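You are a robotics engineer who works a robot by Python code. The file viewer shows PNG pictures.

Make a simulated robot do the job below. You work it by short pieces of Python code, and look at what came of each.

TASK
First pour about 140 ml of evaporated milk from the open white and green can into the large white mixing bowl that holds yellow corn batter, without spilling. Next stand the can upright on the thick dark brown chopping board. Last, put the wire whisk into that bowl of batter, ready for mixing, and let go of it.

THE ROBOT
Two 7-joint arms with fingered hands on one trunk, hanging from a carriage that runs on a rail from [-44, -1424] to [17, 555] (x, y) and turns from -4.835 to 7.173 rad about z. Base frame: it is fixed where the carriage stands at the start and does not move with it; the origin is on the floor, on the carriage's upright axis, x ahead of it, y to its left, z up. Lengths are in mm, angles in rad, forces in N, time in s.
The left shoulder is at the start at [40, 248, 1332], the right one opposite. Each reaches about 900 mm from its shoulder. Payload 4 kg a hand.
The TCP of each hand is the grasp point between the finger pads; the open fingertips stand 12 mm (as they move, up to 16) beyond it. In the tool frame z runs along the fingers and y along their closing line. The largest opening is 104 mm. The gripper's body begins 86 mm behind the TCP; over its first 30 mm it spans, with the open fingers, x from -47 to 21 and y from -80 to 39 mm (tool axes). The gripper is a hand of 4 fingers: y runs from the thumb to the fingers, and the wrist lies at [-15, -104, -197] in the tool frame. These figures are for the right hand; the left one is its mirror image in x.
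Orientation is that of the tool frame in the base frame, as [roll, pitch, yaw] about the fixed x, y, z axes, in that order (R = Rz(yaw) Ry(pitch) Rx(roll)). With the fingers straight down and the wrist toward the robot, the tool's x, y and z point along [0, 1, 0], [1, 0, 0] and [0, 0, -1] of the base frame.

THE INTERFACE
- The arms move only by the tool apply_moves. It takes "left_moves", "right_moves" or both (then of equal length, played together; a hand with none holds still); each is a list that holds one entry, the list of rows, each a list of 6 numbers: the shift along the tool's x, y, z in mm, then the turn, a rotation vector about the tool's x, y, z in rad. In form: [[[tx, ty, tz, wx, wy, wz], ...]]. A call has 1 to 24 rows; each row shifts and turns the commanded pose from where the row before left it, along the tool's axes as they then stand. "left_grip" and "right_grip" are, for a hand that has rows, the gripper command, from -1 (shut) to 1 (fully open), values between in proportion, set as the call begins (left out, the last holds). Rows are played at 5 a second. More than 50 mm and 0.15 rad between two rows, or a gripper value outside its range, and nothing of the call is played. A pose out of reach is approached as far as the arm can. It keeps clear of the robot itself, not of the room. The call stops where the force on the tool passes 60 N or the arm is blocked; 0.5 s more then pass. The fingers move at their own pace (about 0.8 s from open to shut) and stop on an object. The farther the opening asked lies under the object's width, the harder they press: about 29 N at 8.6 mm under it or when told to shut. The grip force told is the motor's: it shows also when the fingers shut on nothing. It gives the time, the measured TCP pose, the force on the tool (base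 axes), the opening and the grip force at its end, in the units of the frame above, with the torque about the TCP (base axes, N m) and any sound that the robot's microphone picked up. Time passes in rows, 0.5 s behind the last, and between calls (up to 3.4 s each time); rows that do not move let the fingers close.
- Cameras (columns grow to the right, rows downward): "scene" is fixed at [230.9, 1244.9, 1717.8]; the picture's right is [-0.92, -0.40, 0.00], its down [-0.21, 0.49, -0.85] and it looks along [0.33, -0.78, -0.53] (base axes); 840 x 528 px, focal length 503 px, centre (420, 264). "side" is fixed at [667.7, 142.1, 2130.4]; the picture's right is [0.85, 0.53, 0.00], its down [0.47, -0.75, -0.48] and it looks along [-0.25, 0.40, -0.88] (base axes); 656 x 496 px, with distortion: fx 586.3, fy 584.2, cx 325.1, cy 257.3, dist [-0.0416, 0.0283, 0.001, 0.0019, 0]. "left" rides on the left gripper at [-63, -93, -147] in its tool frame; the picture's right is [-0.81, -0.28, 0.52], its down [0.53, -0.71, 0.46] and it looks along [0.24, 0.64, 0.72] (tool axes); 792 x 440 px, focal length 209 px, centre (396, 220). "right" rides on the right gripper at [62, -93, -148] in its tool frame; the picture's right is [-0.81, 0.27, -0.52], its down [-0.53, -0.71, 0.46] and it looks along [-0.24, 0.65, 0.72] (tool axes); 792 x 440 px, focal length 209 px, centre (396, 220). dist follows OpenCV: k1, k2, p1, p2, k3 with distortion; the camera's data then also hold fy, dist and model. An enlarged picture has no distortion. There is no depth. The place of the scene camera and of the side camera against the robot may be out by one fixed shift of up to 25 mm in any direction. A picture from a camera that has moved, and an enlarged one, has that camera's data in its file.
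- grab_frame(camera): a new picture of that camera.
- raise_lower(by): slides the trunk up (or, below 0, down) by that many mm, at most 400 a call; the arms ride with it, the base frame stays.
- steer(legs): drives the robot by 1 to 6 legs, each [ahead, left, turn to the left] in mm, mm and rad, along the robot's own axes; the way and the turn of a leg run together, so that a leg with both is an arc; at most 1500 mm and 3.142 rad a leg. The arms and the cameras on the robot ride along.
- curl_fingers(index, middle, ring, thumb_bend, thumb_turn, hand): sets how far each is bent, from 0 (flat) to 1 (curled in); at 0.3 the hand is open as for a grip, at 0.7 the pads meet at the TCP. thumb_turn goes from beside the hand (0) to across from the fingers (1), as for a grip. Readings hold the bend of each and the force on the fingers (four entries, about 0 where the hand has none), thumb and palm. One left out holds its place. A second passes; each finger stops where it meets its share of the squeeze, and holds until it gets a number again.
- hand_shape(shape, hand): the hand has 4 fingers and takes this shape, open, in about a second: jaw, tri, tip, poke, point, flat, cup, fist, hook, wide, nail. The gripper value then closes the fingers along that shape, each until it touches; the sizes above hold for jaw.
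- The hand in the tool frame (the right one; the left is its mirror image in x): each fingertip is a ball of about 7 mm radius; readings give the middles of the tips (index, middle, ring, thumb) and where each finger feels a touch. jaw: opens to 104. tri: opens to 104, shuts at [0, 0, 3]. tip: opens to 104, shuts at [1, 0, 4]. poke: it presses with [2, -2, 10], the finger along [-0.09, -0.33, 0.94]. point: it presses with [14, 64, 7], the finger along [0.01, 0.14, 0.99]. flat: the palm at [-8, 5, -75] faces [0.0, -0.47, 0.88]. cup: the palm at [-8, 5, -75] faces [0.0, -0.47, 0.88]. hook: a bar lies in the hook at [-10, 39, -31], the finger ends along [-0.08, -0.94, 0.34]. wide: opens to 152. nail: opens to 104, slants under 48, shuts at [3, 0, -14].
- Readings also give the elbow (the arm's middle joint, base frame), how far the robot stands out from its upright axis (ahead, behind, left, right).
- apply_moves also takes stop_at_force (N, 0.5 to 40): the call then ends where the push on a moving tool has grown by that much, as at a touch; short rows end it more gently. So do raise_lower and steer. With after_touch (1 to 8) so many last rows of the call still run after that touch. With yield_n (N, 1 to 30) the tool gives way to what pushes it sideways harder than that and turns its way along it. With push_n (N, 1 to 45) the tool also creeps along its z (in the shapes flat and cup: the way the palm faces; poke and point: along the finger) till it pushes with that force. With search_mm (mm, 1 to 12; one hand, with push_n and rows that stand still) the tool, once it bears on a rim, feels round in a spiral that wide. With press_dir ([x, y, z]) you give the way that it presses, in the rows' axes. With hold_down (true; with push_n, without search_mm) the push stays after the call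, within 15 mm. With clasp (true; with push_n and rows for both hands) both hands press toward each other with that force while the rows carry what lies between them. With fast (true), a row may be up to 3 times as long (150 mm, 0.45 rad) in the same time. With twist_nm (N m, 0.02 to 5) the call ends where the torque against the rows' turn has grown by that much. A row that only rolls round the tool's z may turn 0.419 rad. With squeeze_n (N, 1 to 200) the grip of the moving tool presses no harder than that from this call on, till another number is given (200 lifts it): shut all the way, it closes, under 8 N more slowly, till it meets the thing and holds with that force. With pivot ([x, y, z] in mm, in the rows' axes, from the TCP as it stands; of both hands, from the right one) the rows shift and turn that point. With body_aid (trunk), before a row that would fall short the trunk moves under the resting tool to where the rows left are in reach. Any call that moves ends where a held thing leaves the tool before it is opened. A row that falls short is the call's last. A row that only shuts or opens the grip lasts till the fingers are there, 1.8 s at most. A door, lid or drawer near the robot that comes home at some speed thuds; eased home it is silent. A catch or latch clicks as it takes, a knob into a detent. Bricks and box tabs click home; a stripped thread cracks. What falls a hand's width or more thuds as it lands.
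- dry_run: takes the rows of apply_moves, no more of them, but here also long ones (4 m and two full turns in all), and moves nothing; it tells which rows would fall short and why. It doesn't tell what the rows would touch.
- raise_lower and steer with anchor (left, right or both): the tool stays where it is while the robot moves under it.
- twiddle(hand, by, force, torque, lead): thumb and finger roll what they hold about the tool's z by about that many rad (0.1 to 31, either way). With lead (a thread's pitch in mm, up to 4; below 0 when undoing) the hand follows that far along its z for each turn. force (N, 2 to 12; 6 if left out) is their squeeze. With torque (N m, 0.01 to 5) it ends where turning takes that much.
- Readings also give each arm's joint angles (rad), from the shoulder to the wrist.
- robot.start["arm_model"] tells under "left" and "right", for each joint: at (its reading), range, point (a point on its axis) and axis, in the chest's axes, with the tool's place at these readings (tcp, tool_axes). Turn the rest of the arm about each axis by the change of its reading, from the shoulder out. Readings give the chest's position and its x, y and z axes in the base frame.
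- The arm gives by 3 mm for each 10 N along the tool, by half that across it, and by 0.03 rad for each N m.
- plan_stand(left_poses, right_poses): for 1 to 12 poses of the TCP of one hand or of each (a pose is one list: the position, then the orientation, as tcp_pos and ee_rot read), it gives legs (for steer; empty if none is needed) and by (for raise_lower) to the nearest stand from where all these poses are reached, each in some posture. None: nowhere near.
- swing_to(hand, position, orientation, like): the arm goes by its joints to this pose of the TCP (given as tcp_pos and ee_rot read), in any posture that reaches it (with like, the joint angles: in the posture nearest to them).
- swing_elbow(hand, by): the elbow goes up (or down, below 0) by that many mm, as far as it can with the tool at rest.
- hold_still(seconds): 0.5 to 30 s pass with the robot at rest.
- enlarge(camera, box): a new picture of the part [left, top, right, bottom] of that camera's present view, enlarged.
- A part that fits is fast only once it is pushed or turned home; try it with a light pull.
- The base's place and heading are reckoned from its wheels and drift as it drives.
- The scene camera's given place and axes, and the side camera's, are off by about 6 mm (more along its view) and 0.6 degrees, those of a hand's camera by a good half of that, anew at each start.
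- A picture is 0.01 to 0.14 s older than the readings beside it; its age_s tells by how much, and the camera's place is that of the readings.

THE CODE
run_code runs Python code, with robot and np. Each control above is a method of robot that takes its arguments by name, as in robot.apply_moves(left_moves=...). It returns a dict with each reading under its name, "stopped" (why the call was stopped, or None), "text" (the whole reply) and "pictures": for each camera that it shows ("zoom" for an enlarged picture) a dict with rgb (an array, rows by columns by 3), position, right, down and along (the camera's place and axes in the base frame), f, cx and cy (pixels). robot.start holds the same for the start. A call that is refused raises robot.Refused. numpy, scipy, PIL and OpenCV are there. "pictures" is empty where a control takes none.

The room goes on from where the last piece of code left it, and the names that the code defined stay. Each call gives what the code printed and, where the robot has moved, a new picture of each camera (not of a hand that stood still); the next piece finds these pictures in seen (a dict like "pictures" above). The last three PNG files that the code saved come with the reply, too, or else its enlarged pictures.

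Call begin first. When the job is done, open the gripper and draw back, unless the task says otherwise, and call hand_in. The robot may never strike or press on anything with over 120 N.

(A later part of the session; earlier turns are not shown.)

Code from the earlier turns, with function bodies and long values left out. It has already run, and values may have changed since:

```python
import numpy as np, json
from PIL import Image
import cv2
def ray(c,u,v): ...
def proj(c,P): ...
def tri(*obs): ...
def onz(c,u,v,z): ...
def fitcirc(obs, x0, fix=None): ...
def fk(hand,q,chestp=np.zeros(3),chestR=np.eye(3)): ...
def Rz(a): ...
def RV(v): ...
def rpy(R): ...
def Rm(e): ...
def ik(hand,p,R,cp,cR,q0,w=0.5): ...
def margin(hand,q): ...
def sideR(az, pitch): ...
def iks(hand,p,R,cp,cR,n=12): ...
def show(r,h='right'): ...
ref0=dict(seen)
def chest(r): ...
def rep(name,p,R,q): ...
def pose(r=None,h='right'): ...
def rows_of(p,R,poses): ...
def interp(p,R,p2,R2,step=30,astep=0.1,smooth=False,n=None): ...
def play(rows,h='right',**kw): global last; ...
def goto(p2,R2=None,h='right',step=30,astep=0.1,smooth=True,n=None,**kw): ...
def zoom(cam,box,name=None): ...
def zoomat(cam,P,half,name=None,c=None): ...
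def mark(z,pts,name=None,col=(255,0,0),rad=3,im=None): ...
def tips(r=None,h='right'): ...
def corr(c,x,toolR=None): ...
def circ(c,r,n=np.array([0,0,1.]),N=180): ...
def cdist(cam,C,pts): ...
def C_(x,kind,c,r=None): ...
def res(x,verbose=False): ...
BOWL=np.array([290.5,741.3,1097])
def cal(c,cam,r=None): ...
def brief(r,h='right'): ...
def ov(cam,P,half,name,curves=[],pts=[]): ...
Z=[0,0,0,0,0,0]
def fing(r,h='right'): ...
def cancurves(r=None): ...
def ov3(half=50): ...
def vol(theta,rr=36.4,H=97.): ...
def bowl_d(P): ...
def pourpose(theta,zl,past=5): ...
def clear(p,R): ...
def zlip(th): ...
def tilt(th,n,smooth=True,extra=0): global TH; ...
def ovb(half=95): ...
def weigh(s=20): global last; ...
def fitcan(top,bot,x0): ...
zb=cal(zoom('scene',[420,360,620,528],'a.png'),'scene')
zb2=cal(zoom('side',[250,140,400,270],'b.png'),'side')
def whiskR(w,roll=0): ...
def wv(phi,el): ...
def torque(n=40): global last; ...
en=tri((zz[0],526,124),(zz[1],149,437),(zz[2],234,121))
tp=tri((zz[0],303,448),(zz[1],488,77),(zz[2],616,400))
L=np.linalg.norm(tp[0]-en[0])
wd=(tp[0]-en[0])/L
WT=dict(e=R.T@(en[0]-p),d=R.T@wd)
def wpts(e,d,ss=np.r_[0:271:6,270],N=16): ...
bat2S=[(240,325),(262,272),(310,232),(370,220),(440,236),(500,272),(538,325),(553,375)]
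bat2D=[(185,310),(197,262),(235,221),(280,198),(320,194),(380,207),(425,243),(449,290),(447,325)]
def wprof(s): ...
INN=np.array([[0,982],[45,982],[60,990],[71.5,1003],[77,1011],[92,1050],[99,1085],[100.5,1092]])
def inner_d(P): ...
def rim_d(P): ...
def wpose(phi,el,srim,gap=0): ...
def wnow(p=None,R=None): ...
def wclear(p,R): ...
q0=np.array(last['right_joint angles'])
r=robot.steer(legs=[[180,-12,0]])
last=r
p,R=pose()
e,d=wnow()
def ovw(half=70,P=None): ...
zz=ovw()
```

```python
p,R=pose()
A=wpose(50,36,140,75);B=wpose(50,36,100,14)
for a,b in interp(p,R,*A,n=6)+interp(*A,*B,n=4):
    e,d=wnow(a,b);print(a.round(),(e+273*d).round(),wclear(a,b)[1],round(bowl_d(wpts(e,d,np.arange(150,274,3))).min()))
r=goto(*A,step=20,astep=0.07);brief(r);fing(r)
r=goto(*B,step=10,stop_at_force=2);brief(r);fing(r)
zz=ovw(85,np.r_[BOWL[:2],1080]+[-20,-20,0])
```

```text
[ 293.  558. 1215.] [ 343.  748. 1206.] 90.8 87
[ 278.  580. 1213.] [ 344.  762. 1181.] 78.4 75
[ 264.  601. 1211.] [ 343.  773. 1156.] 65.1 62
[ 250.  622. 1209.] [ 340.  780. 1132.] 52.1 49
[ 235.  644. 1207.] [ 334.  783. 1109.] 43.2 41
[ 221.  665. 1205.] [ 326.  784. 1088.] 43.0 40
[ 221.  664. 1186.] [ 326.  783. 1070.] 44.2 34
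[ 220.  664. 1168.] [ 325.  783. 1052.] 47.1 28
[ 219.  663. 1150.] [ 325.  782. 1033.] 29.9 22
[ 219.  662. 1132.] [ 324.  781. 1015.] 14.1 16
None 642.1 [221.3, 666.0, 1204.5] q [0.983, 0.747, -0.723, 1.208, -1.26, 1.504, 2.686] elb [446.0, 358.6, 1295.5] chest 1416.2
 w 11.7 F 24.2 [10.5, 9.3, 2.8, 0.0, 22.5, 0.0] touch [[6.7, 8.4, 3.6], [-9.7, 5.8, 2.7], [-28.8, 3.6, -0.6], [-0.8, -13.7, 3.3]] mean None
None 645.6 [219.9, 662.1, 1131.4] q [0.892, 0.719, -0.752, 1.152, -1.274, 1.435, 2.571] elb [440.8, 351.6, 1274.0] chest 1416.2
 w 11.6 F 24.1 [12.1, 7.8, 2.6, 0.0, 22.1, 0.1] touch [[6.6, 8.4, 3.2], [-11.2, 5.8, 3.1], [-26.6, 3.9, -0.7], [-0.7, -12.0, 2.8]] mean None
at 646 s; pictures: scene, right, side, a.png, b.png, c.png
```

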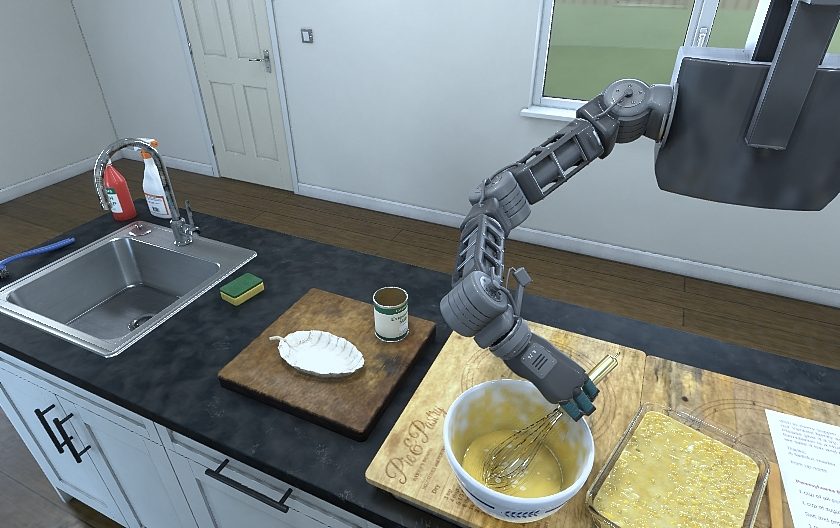

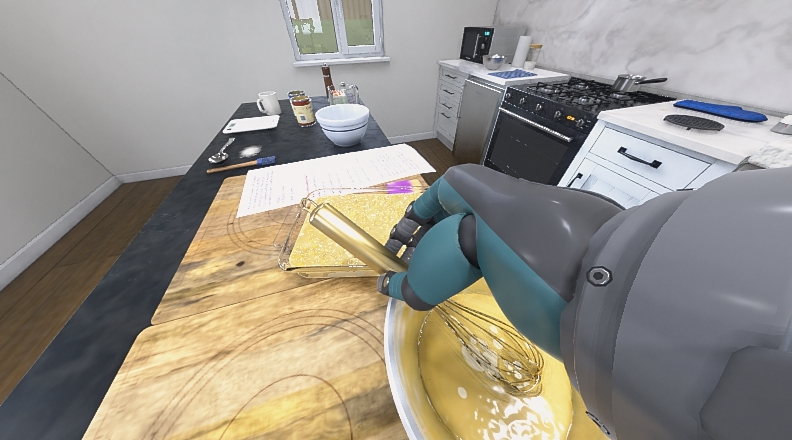

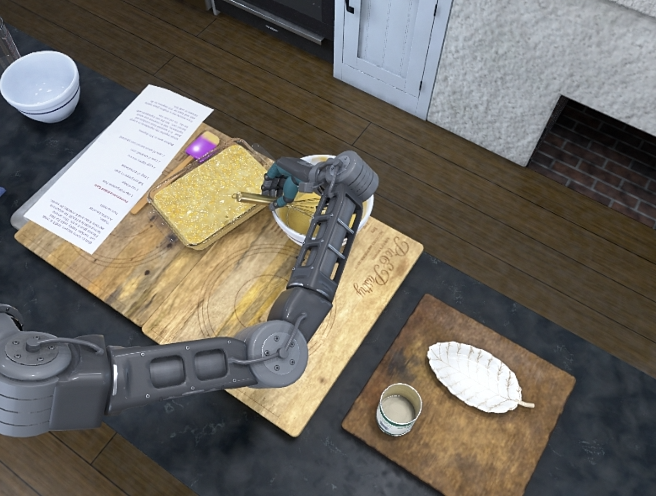

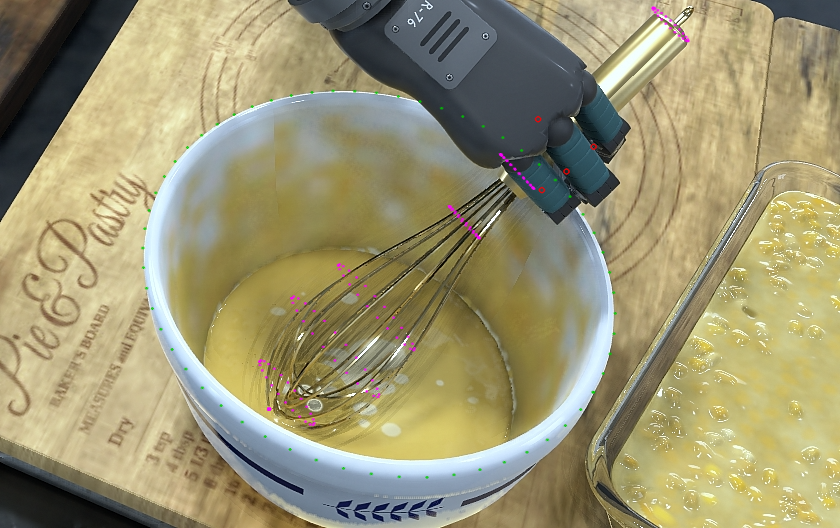

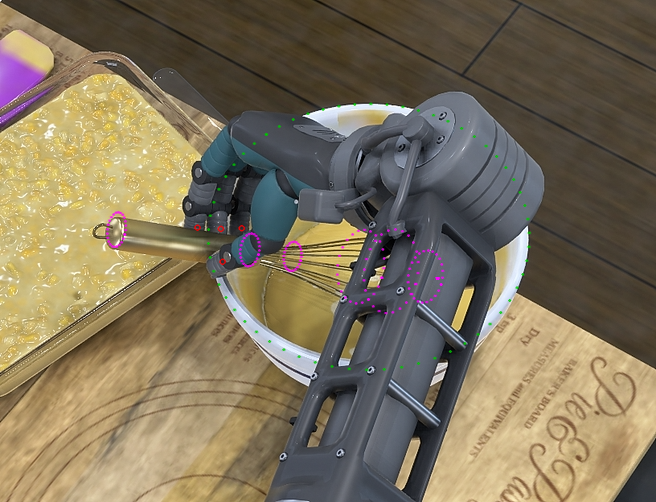

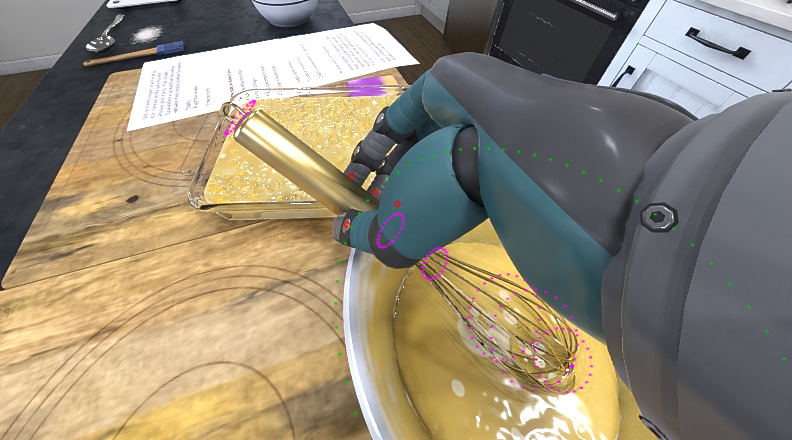

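```python
def wstate():
    p,R=pose();e,d=wnow();o=np.r_[BOWL[:2],1092.5]-105.5*wv(50,0);s=(o-e)@d
    print(' s_rim %.1f gap %.1f el %.1f'%(s,np.linalg.norm(o-e-s*d)-16,np.degrees(-np.arcsin(d[2]))),'model clear',wclear(p,R));return s
r=goto(*wpose(50,36,90,7),step=3,stop_at_force=1.5);brief(r);wstate()
if not r['stopped']:
    r=goto(*wpose(50,36,66,7),n=20,smooth=False,stop_at_force=1.2);brief(r);wstate()
weigh(4);fing(last)
zz=ovw(85,np.r_[BOWL[:2],1080]+[-20,-20,0])
```

```text
STOPPED stopped in row 6 (right hand): the force on the tool changed by as much as was asked; the commanded pose now lies on the row's line, as far along as the tool got
stopped in row 6 (right hand): the force on the tool changed by as much as was asked; the commanded pose now lies on the row's line, as far along as the tool got 648.0 [219.2, 666.1, 1120.7] q [0.892, 0.703, -0.759, 1.114, -1.278, 1.433, 2.543] elb [437.7, 353.2, 1272.7] chest 1416.2
 s_rim 91.1 gap 7.0 el 36.1 model clear (np.float64(12.9), np.float64(7.0))
  mean [0.67, 0.64, 0.18]
 w 11.4 F 23.7 [12.0, 9.0, 2.1, 0.0, 23.4, 0.0] touch [[7.2, 8.0, 3.9], [-11.2, 6.1, 3.3], [-27.9, 5.0, 1.2], [-0.4, -13.1, 3.2]] mean [0.67, 0.64, 0.18]
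at 654 s; pictures: scene, right, side, a.png, b.png, c.png
```

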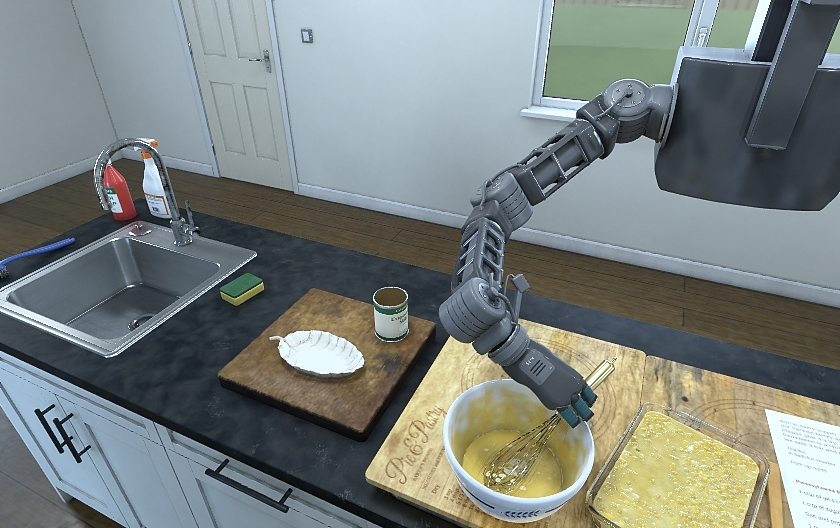

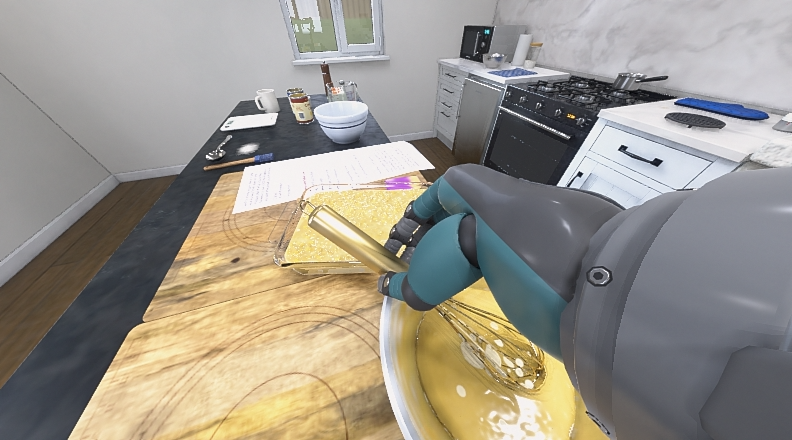

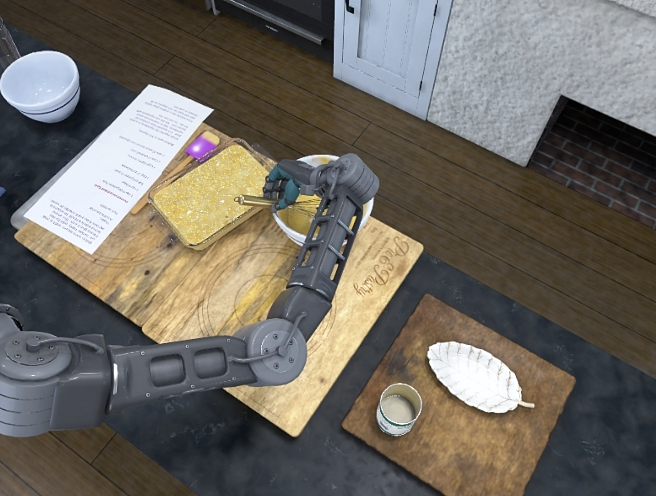

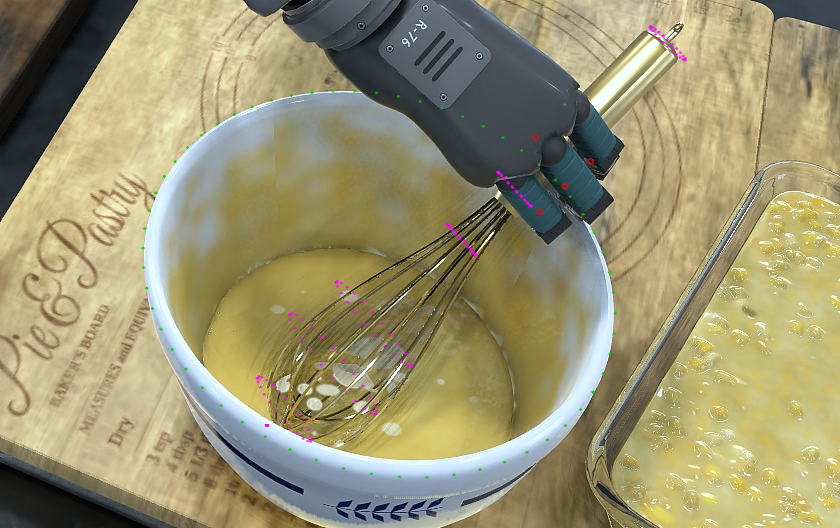

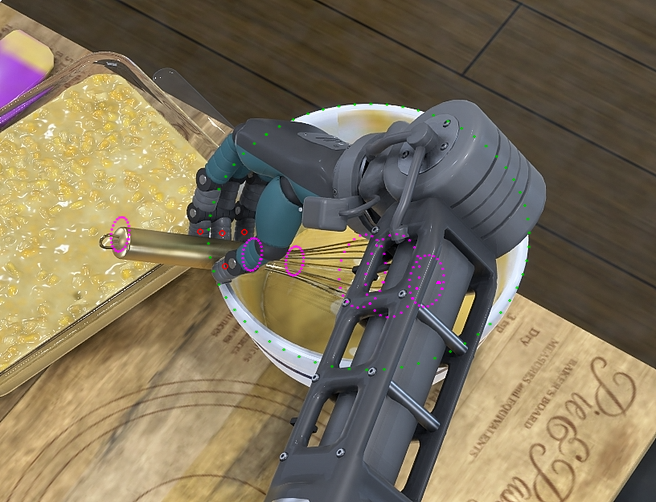

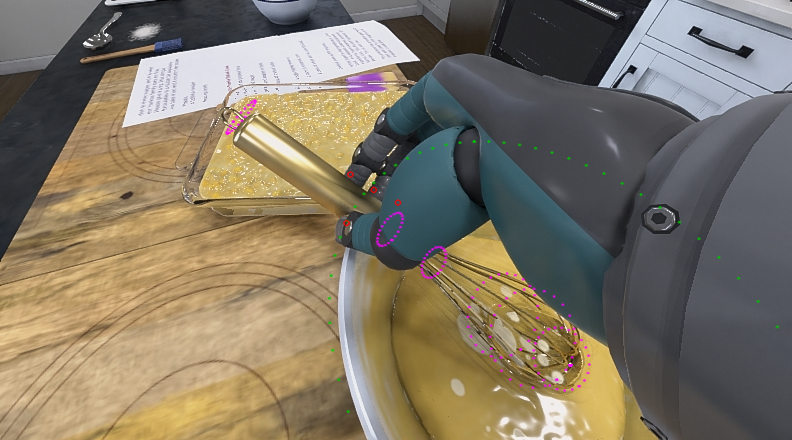

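```python
r=goto(*wpose(50,36,91,11),n=3);wstate();weigh(3)
r=goto(*wpose(50,36,66,11),n=20,smooth=False,stop_at_force=1.2);brief(r);wstate()
weigh(5);fing(last)
zz=ovw(85,np.r_[BOWL[:2],1080]+[-20,-20,0])
```

```text
s_rim 90.5 gap 8.9 el 36.1 model clear (np.float64(12.5), np.float64(8.9))
  mean [-0.19, -0.06, -0.65]
STOPPED stopped in row 10 (right hand): the force on the tool changed by as much as was asked; the commanded pose now lies on the row's line, as far along as the tool got
stopped in row 10 (right hand): the force on the tool changed by as much as was asked; the commanded pose now lies on the row's line, as far along as the tool got 660.7 [228.0, 673.0, 1118.9] q [0.915, 0.686, -0.763, 1.051, -1.279, 1.45, 2.508] elb [426.8, 358.0, 1275.2] chest 1416.2
 s_rim 81.2 gap 11.9 el 36.1 model clear (np.float64(3.6), np.float64(12.0))
  mean [-0.48, -0.59, -0.13]
 w 11.6 F 24.1 [11.9, 9.2, 2.2, 0.1, 22.9, 0.0] touch [[6.1, 7.4, 4.3], [-11.4, 5.5, 3.2], [-28.0, 3.2, 1.2], [-1.3, -13.2, 4.2]] mean [-0.48, -0.59, -0.13]
at 666 s; pictures: scene, right, side, a.png, b.png, c.png
```

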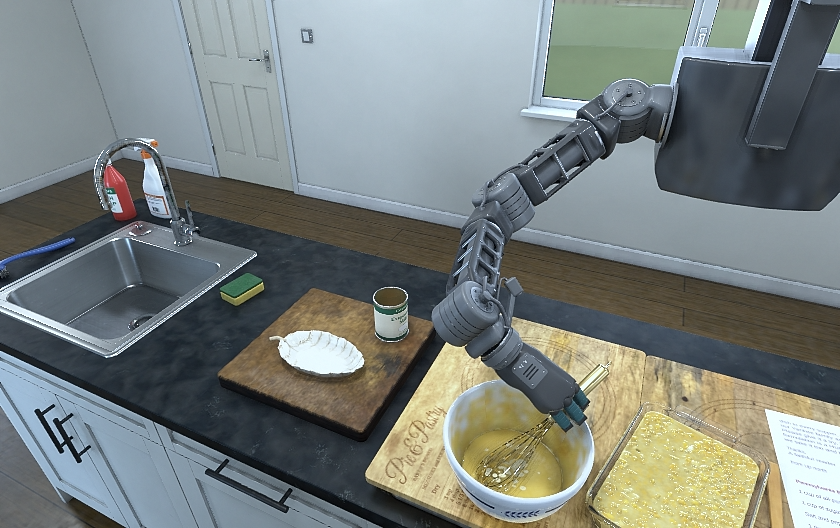

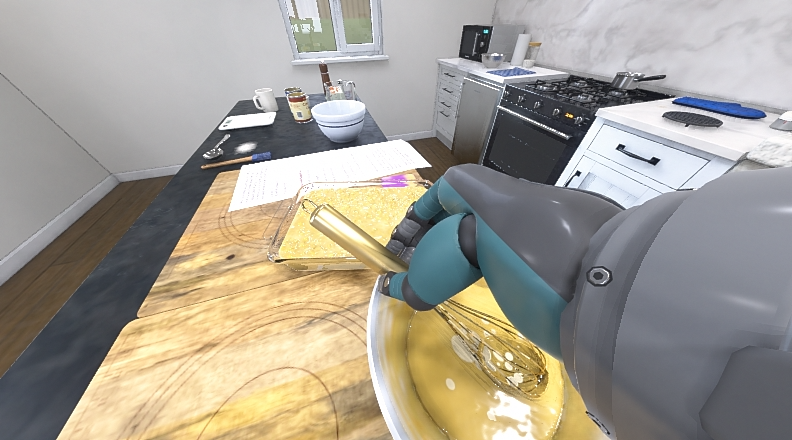

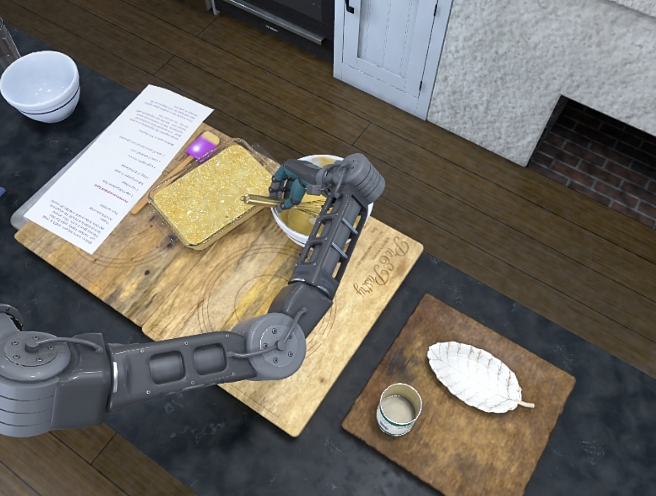

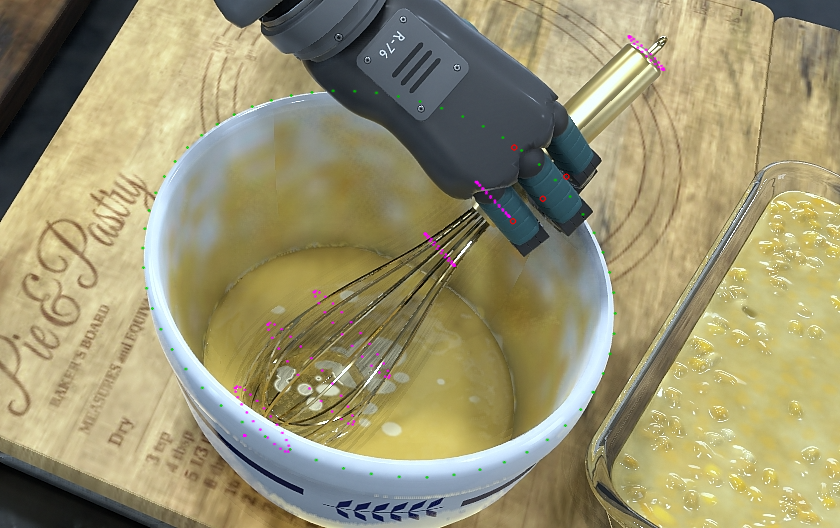

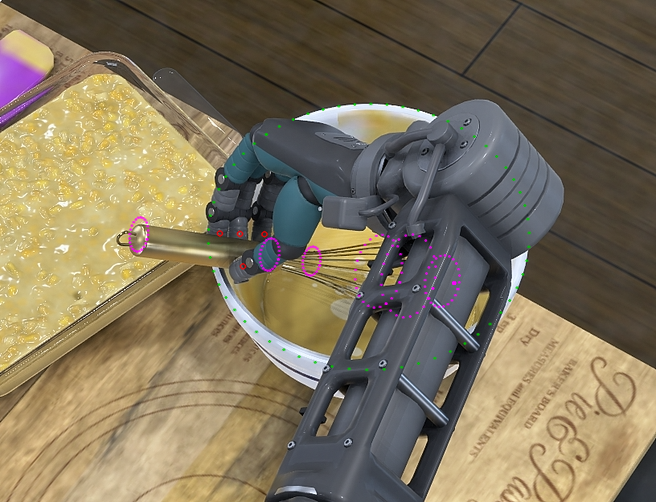

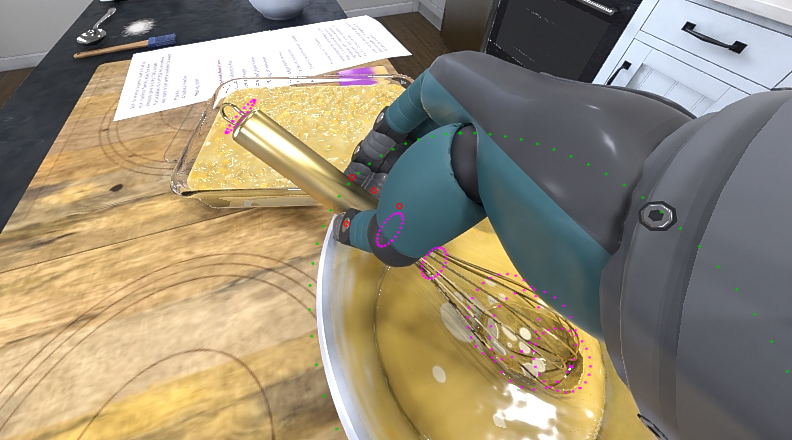

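```python
r=goto(*wpose(50,36,90,12),n=5);wstate()
r=goto(*wpose(50,39.5,91,12),n=8,stop_at_force=1.5);wstate();weigh(3)
if not r['stopped']:
    r=goto(*wpose(50,39.5,78,12),n=14,smooth=False,stop_at_force=1.2);wstate()
weigh(5);fing(last)
e,d=wnow();print('tip',e+273*d,'lowest',wpts(e,d)[:,2].min())
zz=ovw(85,np.r_[BOWL[:2],1080]+[-20,-20,0])
```

```text
s_rim 89.1 gap 11.0 el 35.7 model clear (np.float64(11.6), np.float64(11.2))
 s_rim 90.9 gap 11.3 el 39.3 model clear (np.float64(9.5), np.float64(11.5))
  mean [0.01, 0.14, -0.53]
STOPPED stopped in row 12 (right hand): the force on the tool changed by as much as was asked; the commanded pose now lies on the row's line, as far along as the tool got
 s_rim 82.7 gap 12.5 el 39.6 model clear (np.float64(2.6), np.float64(12.6))
  mean [-0.55, -0.55, 0.35]
 w 11.7 F 23.8 [11.5, 8.2, 2.8, 0.0, 22.3, 0.0] touch [[6.4, 8.0, 4.2], [-11.0, 6.7, 3.9], [-28.3, 4.3, 0.3], [-0.1, -13.3, 2.4]] mean [-0.55, -0.55, 0.35]
tip [329.882 785.559 993.072] lowest 986.8712475776289
at 681 s; pictures: scene, right, side, a.png, b.png, c.png
```

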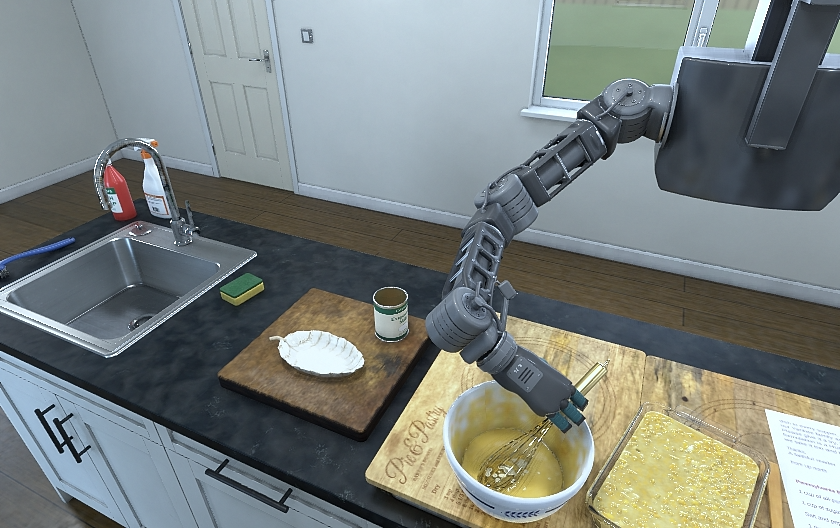

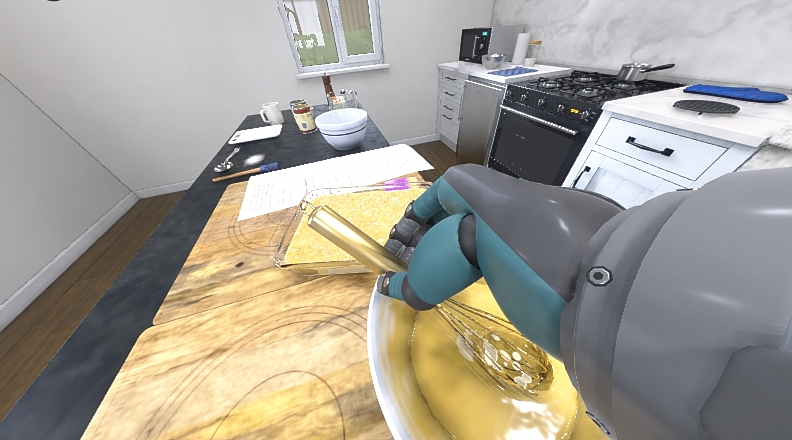

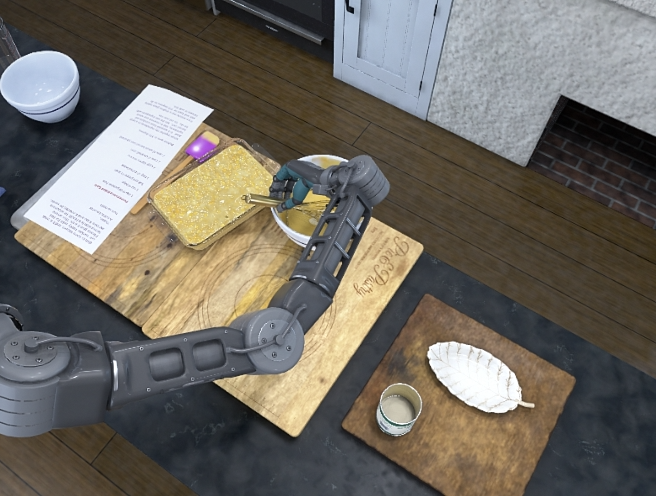

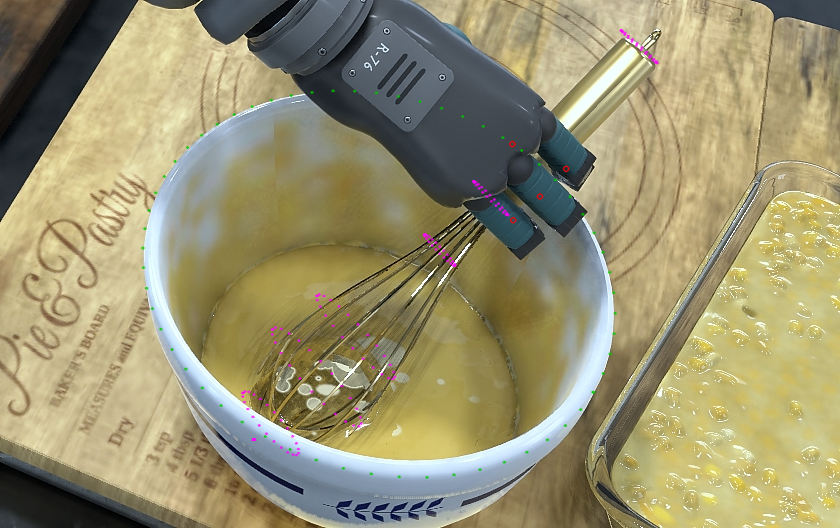

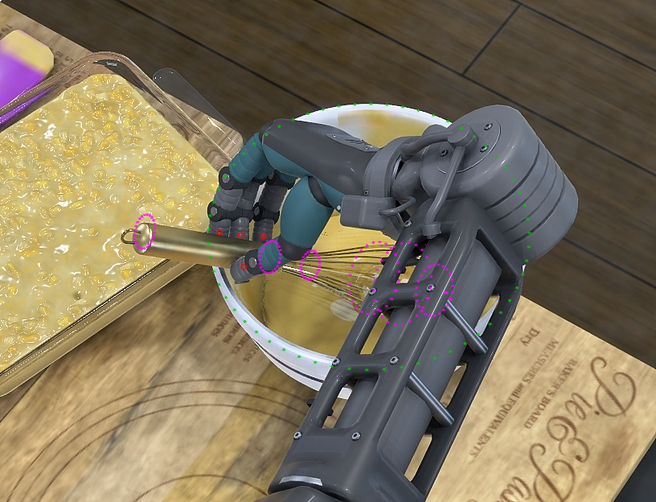

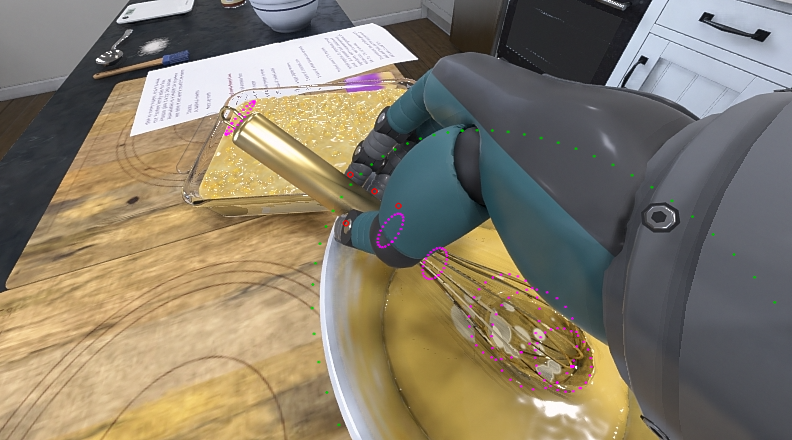

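```python
p,R=pose();e,d=wnow();tipP=e+268*d
hax=np.cross(d,[0,0,1.]);hax/=np.linalg.norm(hax)   # positive turn raises the tip relative to the handle
poses=[(tipP+RV(hax*a)@(p-tipP)-0.3*d,RV(hax*a)@R) for a in np.radians(np.linspace(0.2,2.6,13))]
print(poses[-1][0]-p)
r=play(rows_of(p,R,poses),stop_at_force=1.2);wstate();weigh(5);fing(last)
```

```text
[-3.634 -4.347 -6.608]
STOPPED stopped in row 11 (right hand): the force on the tool changed by as much as was asked; the commanded pose now lies on the row's line, as far along as the tool got
 s_rim 82.2 gap 6.1 el 38.2 model clear (np.float64(2.2), np.float64(6.2))
  mean [-0.01, 0.0, 0.05]
 w 11.7 F 24.2 [11.7, 8.2, 2.6, 0.1, 22.4, 0.0] touch [[7.3, 7.6, 4.2], [-10.2, 6.3, 4.3], [-27.9, 3.7, 0.2], [0.0, -13.2, 3.1]] mean [-0.01, 0.0, 0.05]
at 689 s; pictures: scene, right, side
```

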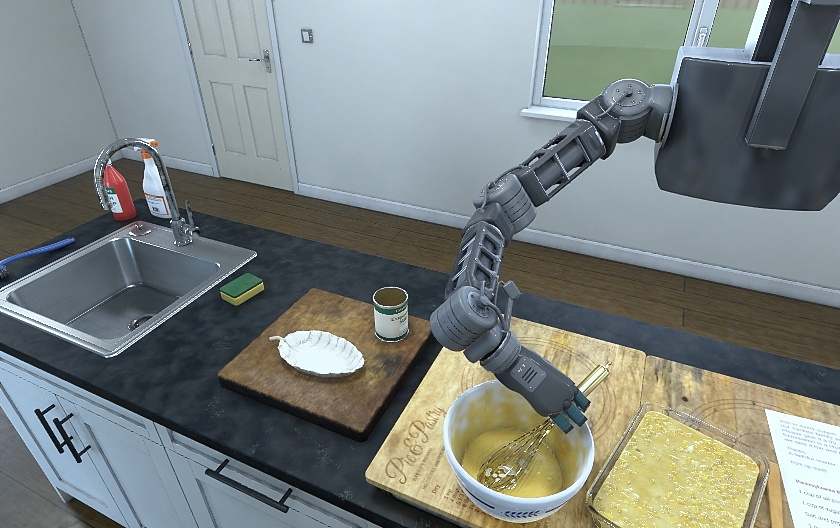

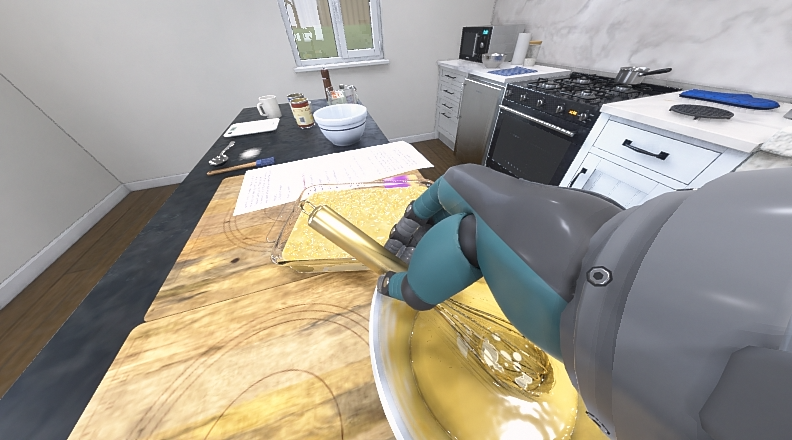

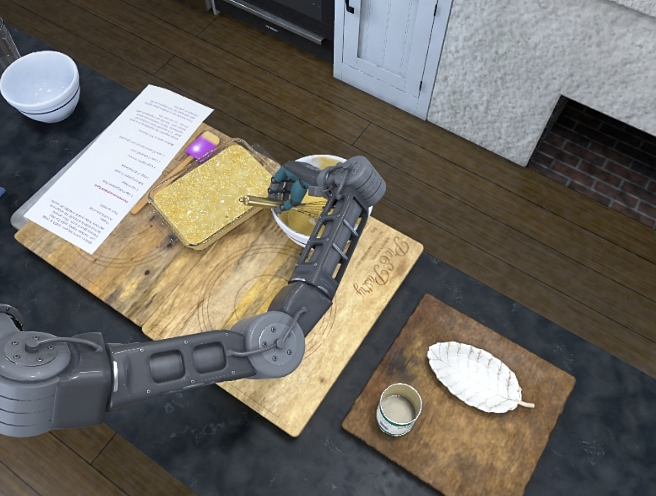

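```python
r=play([Z]*4,right_grip=-1,squeeze_n=3);fing(r)
r=play([Z]*5,right_grip=-0.45);fing(r);print(r['right_fingertips'])
weigh(3);fing(last)
zz=ovw(85,np.r_[BOWL[:2],1080]+[-20,-20,0])
```

```text
w 14.6 F 3.6 [1.8, 2.5, 1.0, 0.0, 4.8, 0.1] touch [[6.0, 8.2, 3.9], [-10.0, 6.0, 4.6], [-26.4, 4.2, 1.2], [-1.3, -13.3, 4.0]] mean [-0.36, -0.22, 0.71]
 w 27.7 F 0.0 [0.1, 0.0, 0.1, 0.1, 0.0, 0.0] touch None mean [-0.01, -0.09, 0.35]
[[6.1, 21.2, 3.9], [-11.4, 21.9, 3.9], [-26.6, 21.9, 0.8], [0.3, -23.6, 2.6]]
  mean [-0.03, 0.0, 0.02]
 w 27.7 F 0.0 [0.1, 0.0, 0.1, 0.0, 0.1, 0.1] touch None mean [-0.03, 0.0, 0.02]
at 695 s; pictures: scene, right, side, a.png, b.png, c.png
```

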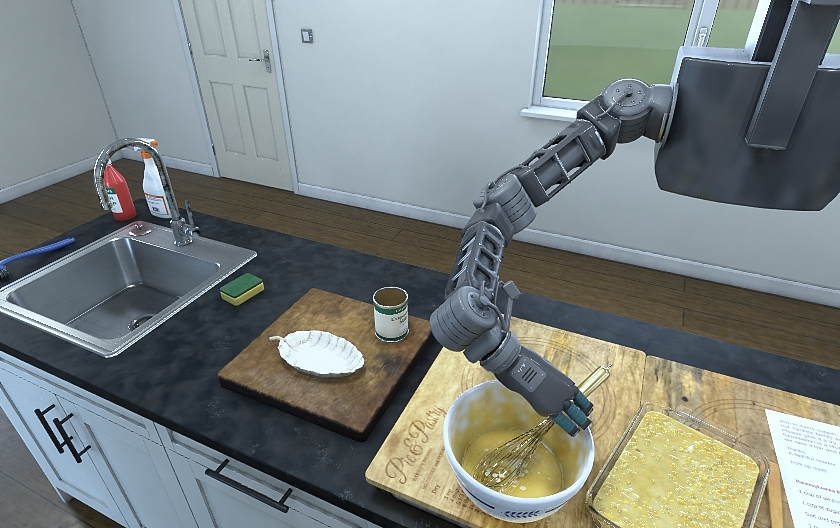

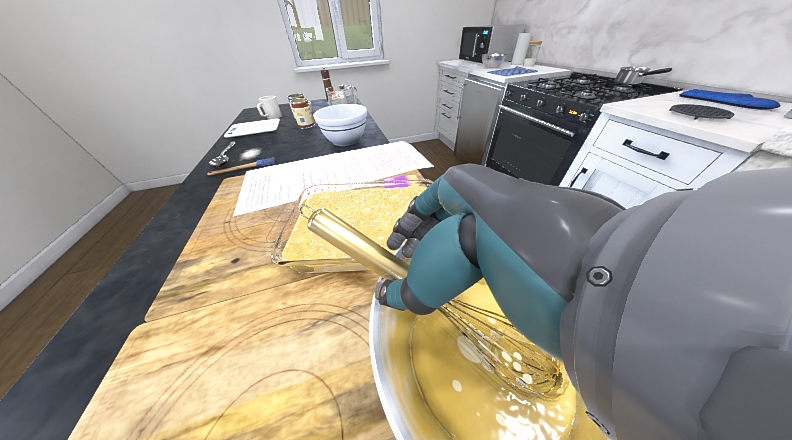

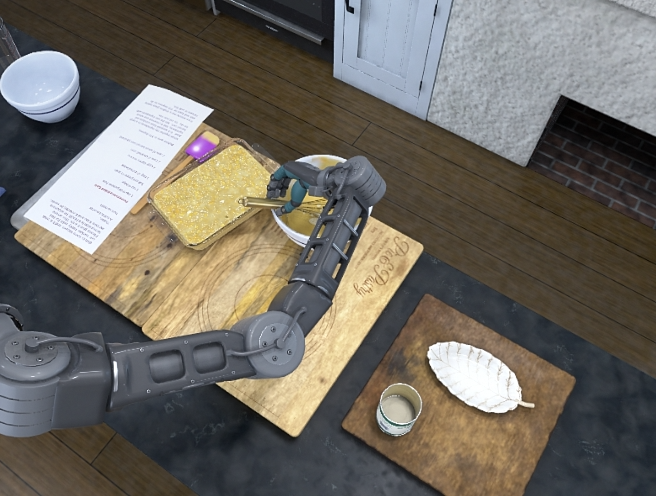

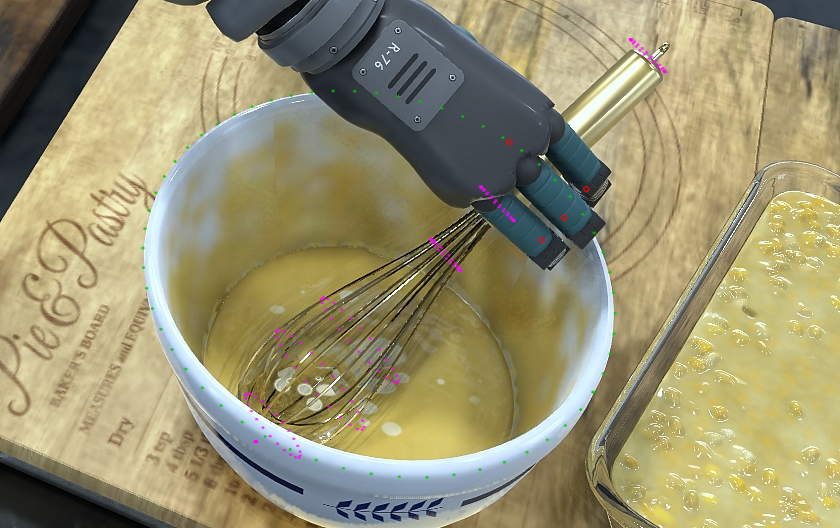

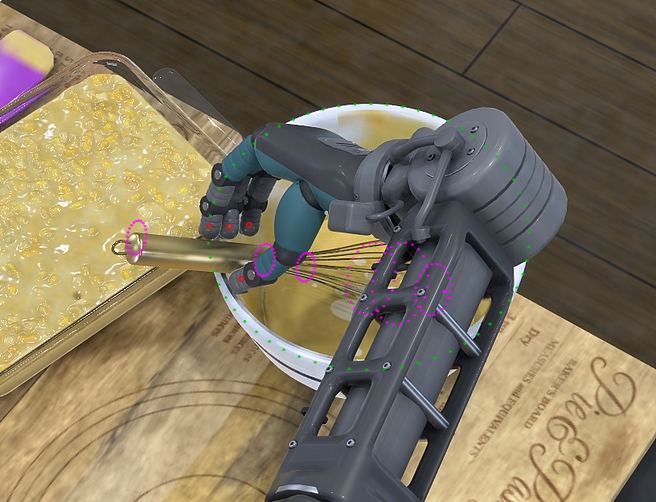

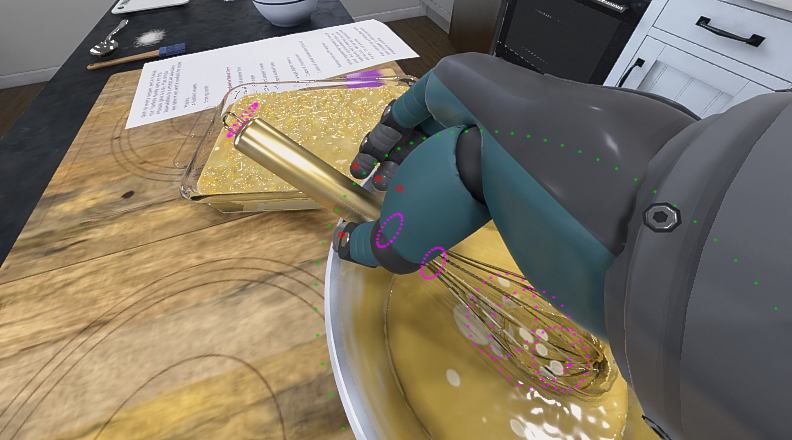

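```python
p,R=pose()
r=goto(p-30*R[:,2],R,step=5,stop_at_force=2);brief(r);fing(r)
p,R=pose()
r=goto(p+[0,0,110],R,step=20);brief(r)
r=play([Z]*4,right_grip=1,squeeze_n=200)
r=goto([330,470,1330],whiskR(wv(70,10)),step=25,astep=0.08);brief(r)
zA=cal(zoom('scene',[420,340,640,528],'a.png'),'scene')
r=robot.hold_still(seconds=20);last=r
zB=cal(zoom('scene',[420,340,640,528],'b.png'),'scene');zC=cal(zoom('side',[220,130,400,270],'c.png'),'side')
```

```text
None 697.4 [237.1, 685.0, 1138.0] q [0.983, 0.658, -0.768, 0.949, -1.257, 1.515, 2.498] elb [426.2, 370.5, 1285.7] chest 1416.2
 w 27.7 F 0.0 [0.0, 0.0, 0.0, 0.0, 0.0, 0.0] touch None mean None
None 699.5 [237.3, 683.9, 1249.2] q [1.119, 0.712, -0.75, 1.059, -1.22, 1.606, 2.684] elb [436.8, 379.5, 1323.4] chest 1416.2
None 704.7 [329.4, 470.0, 1329.2] q [0.752, 1.602, -0.473, 2.011, -0.887, 1.421, 2.471] elb [571.3, 164.9, 1431.2] chest 1417.1
at 727 s; pictures: scene, right, side, a.png, b.png, c.png
```

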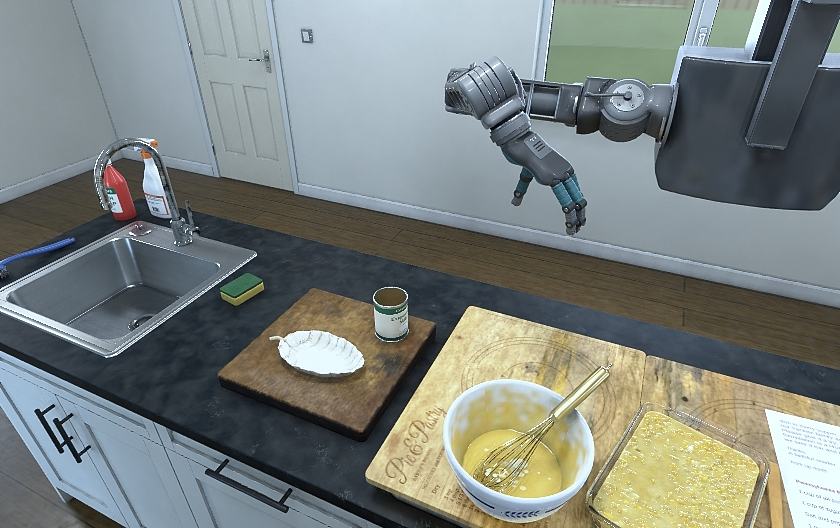

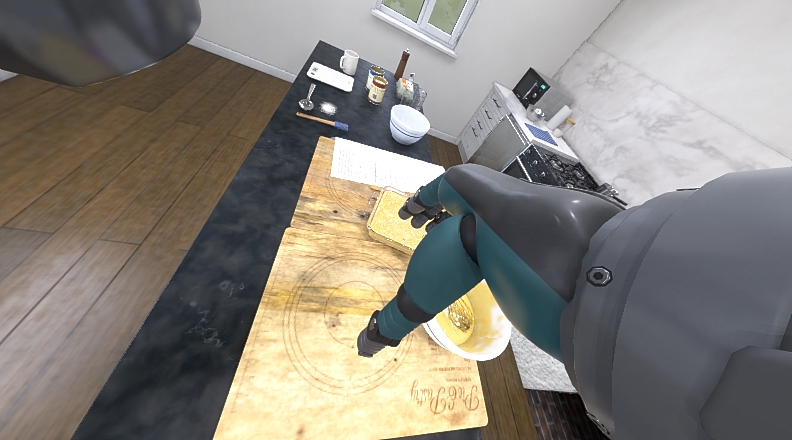

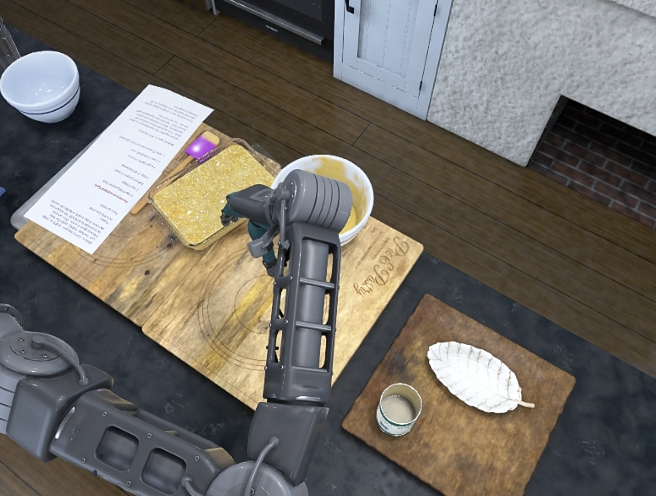

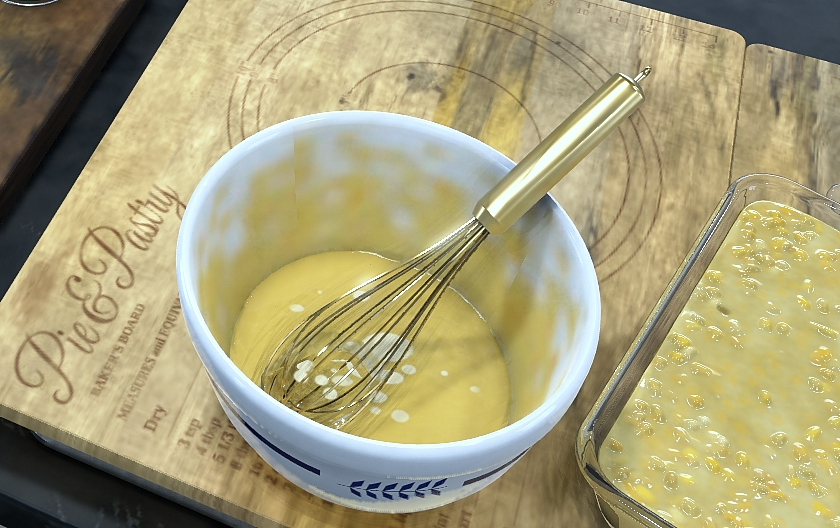

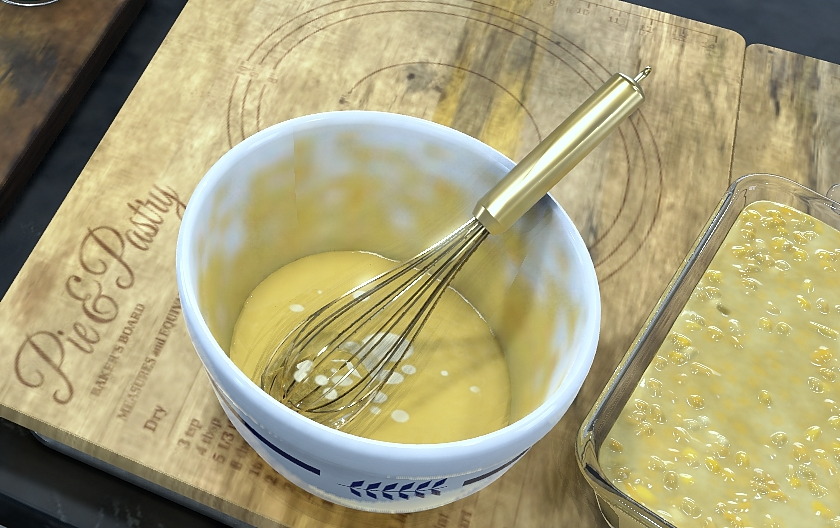

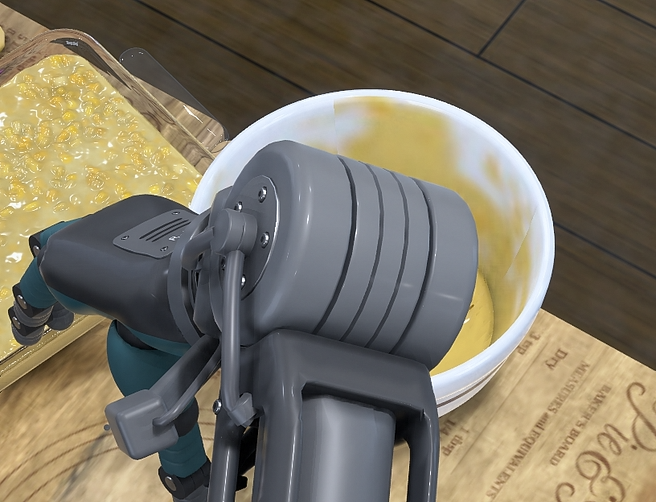

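```python
r=robot.steer(legs=[[-330,22,0]]);last=r;brief(r)
fin={k:robot.grab_frame(camera=k)['pictures'][k] for k in ('scene','side')}
df=cv2.GaussianBlur(np.abs(fin['side']['rgb'].astype(float)-ref0['side']['rgb']).max(2),(0,0),1)
Image.fromarray(np.clip(df*4,0,255).astype('uint8')).save('a.png')
zoom('side',[170,130,440,340],'b.png');zoom('scene',[330,260,640,528],'c.png');
```

```text
None 731.2 [321.2, 141.8, 1330.7] q [0.752, 1.599, -0.473, 2.009, -0.887, 1.422, 2.473] elb [564.8, -166.4, 1432.2] chest 1419.0
at 733 s; pictures: scene, right, left, side, a.png, b.png, c.png
```

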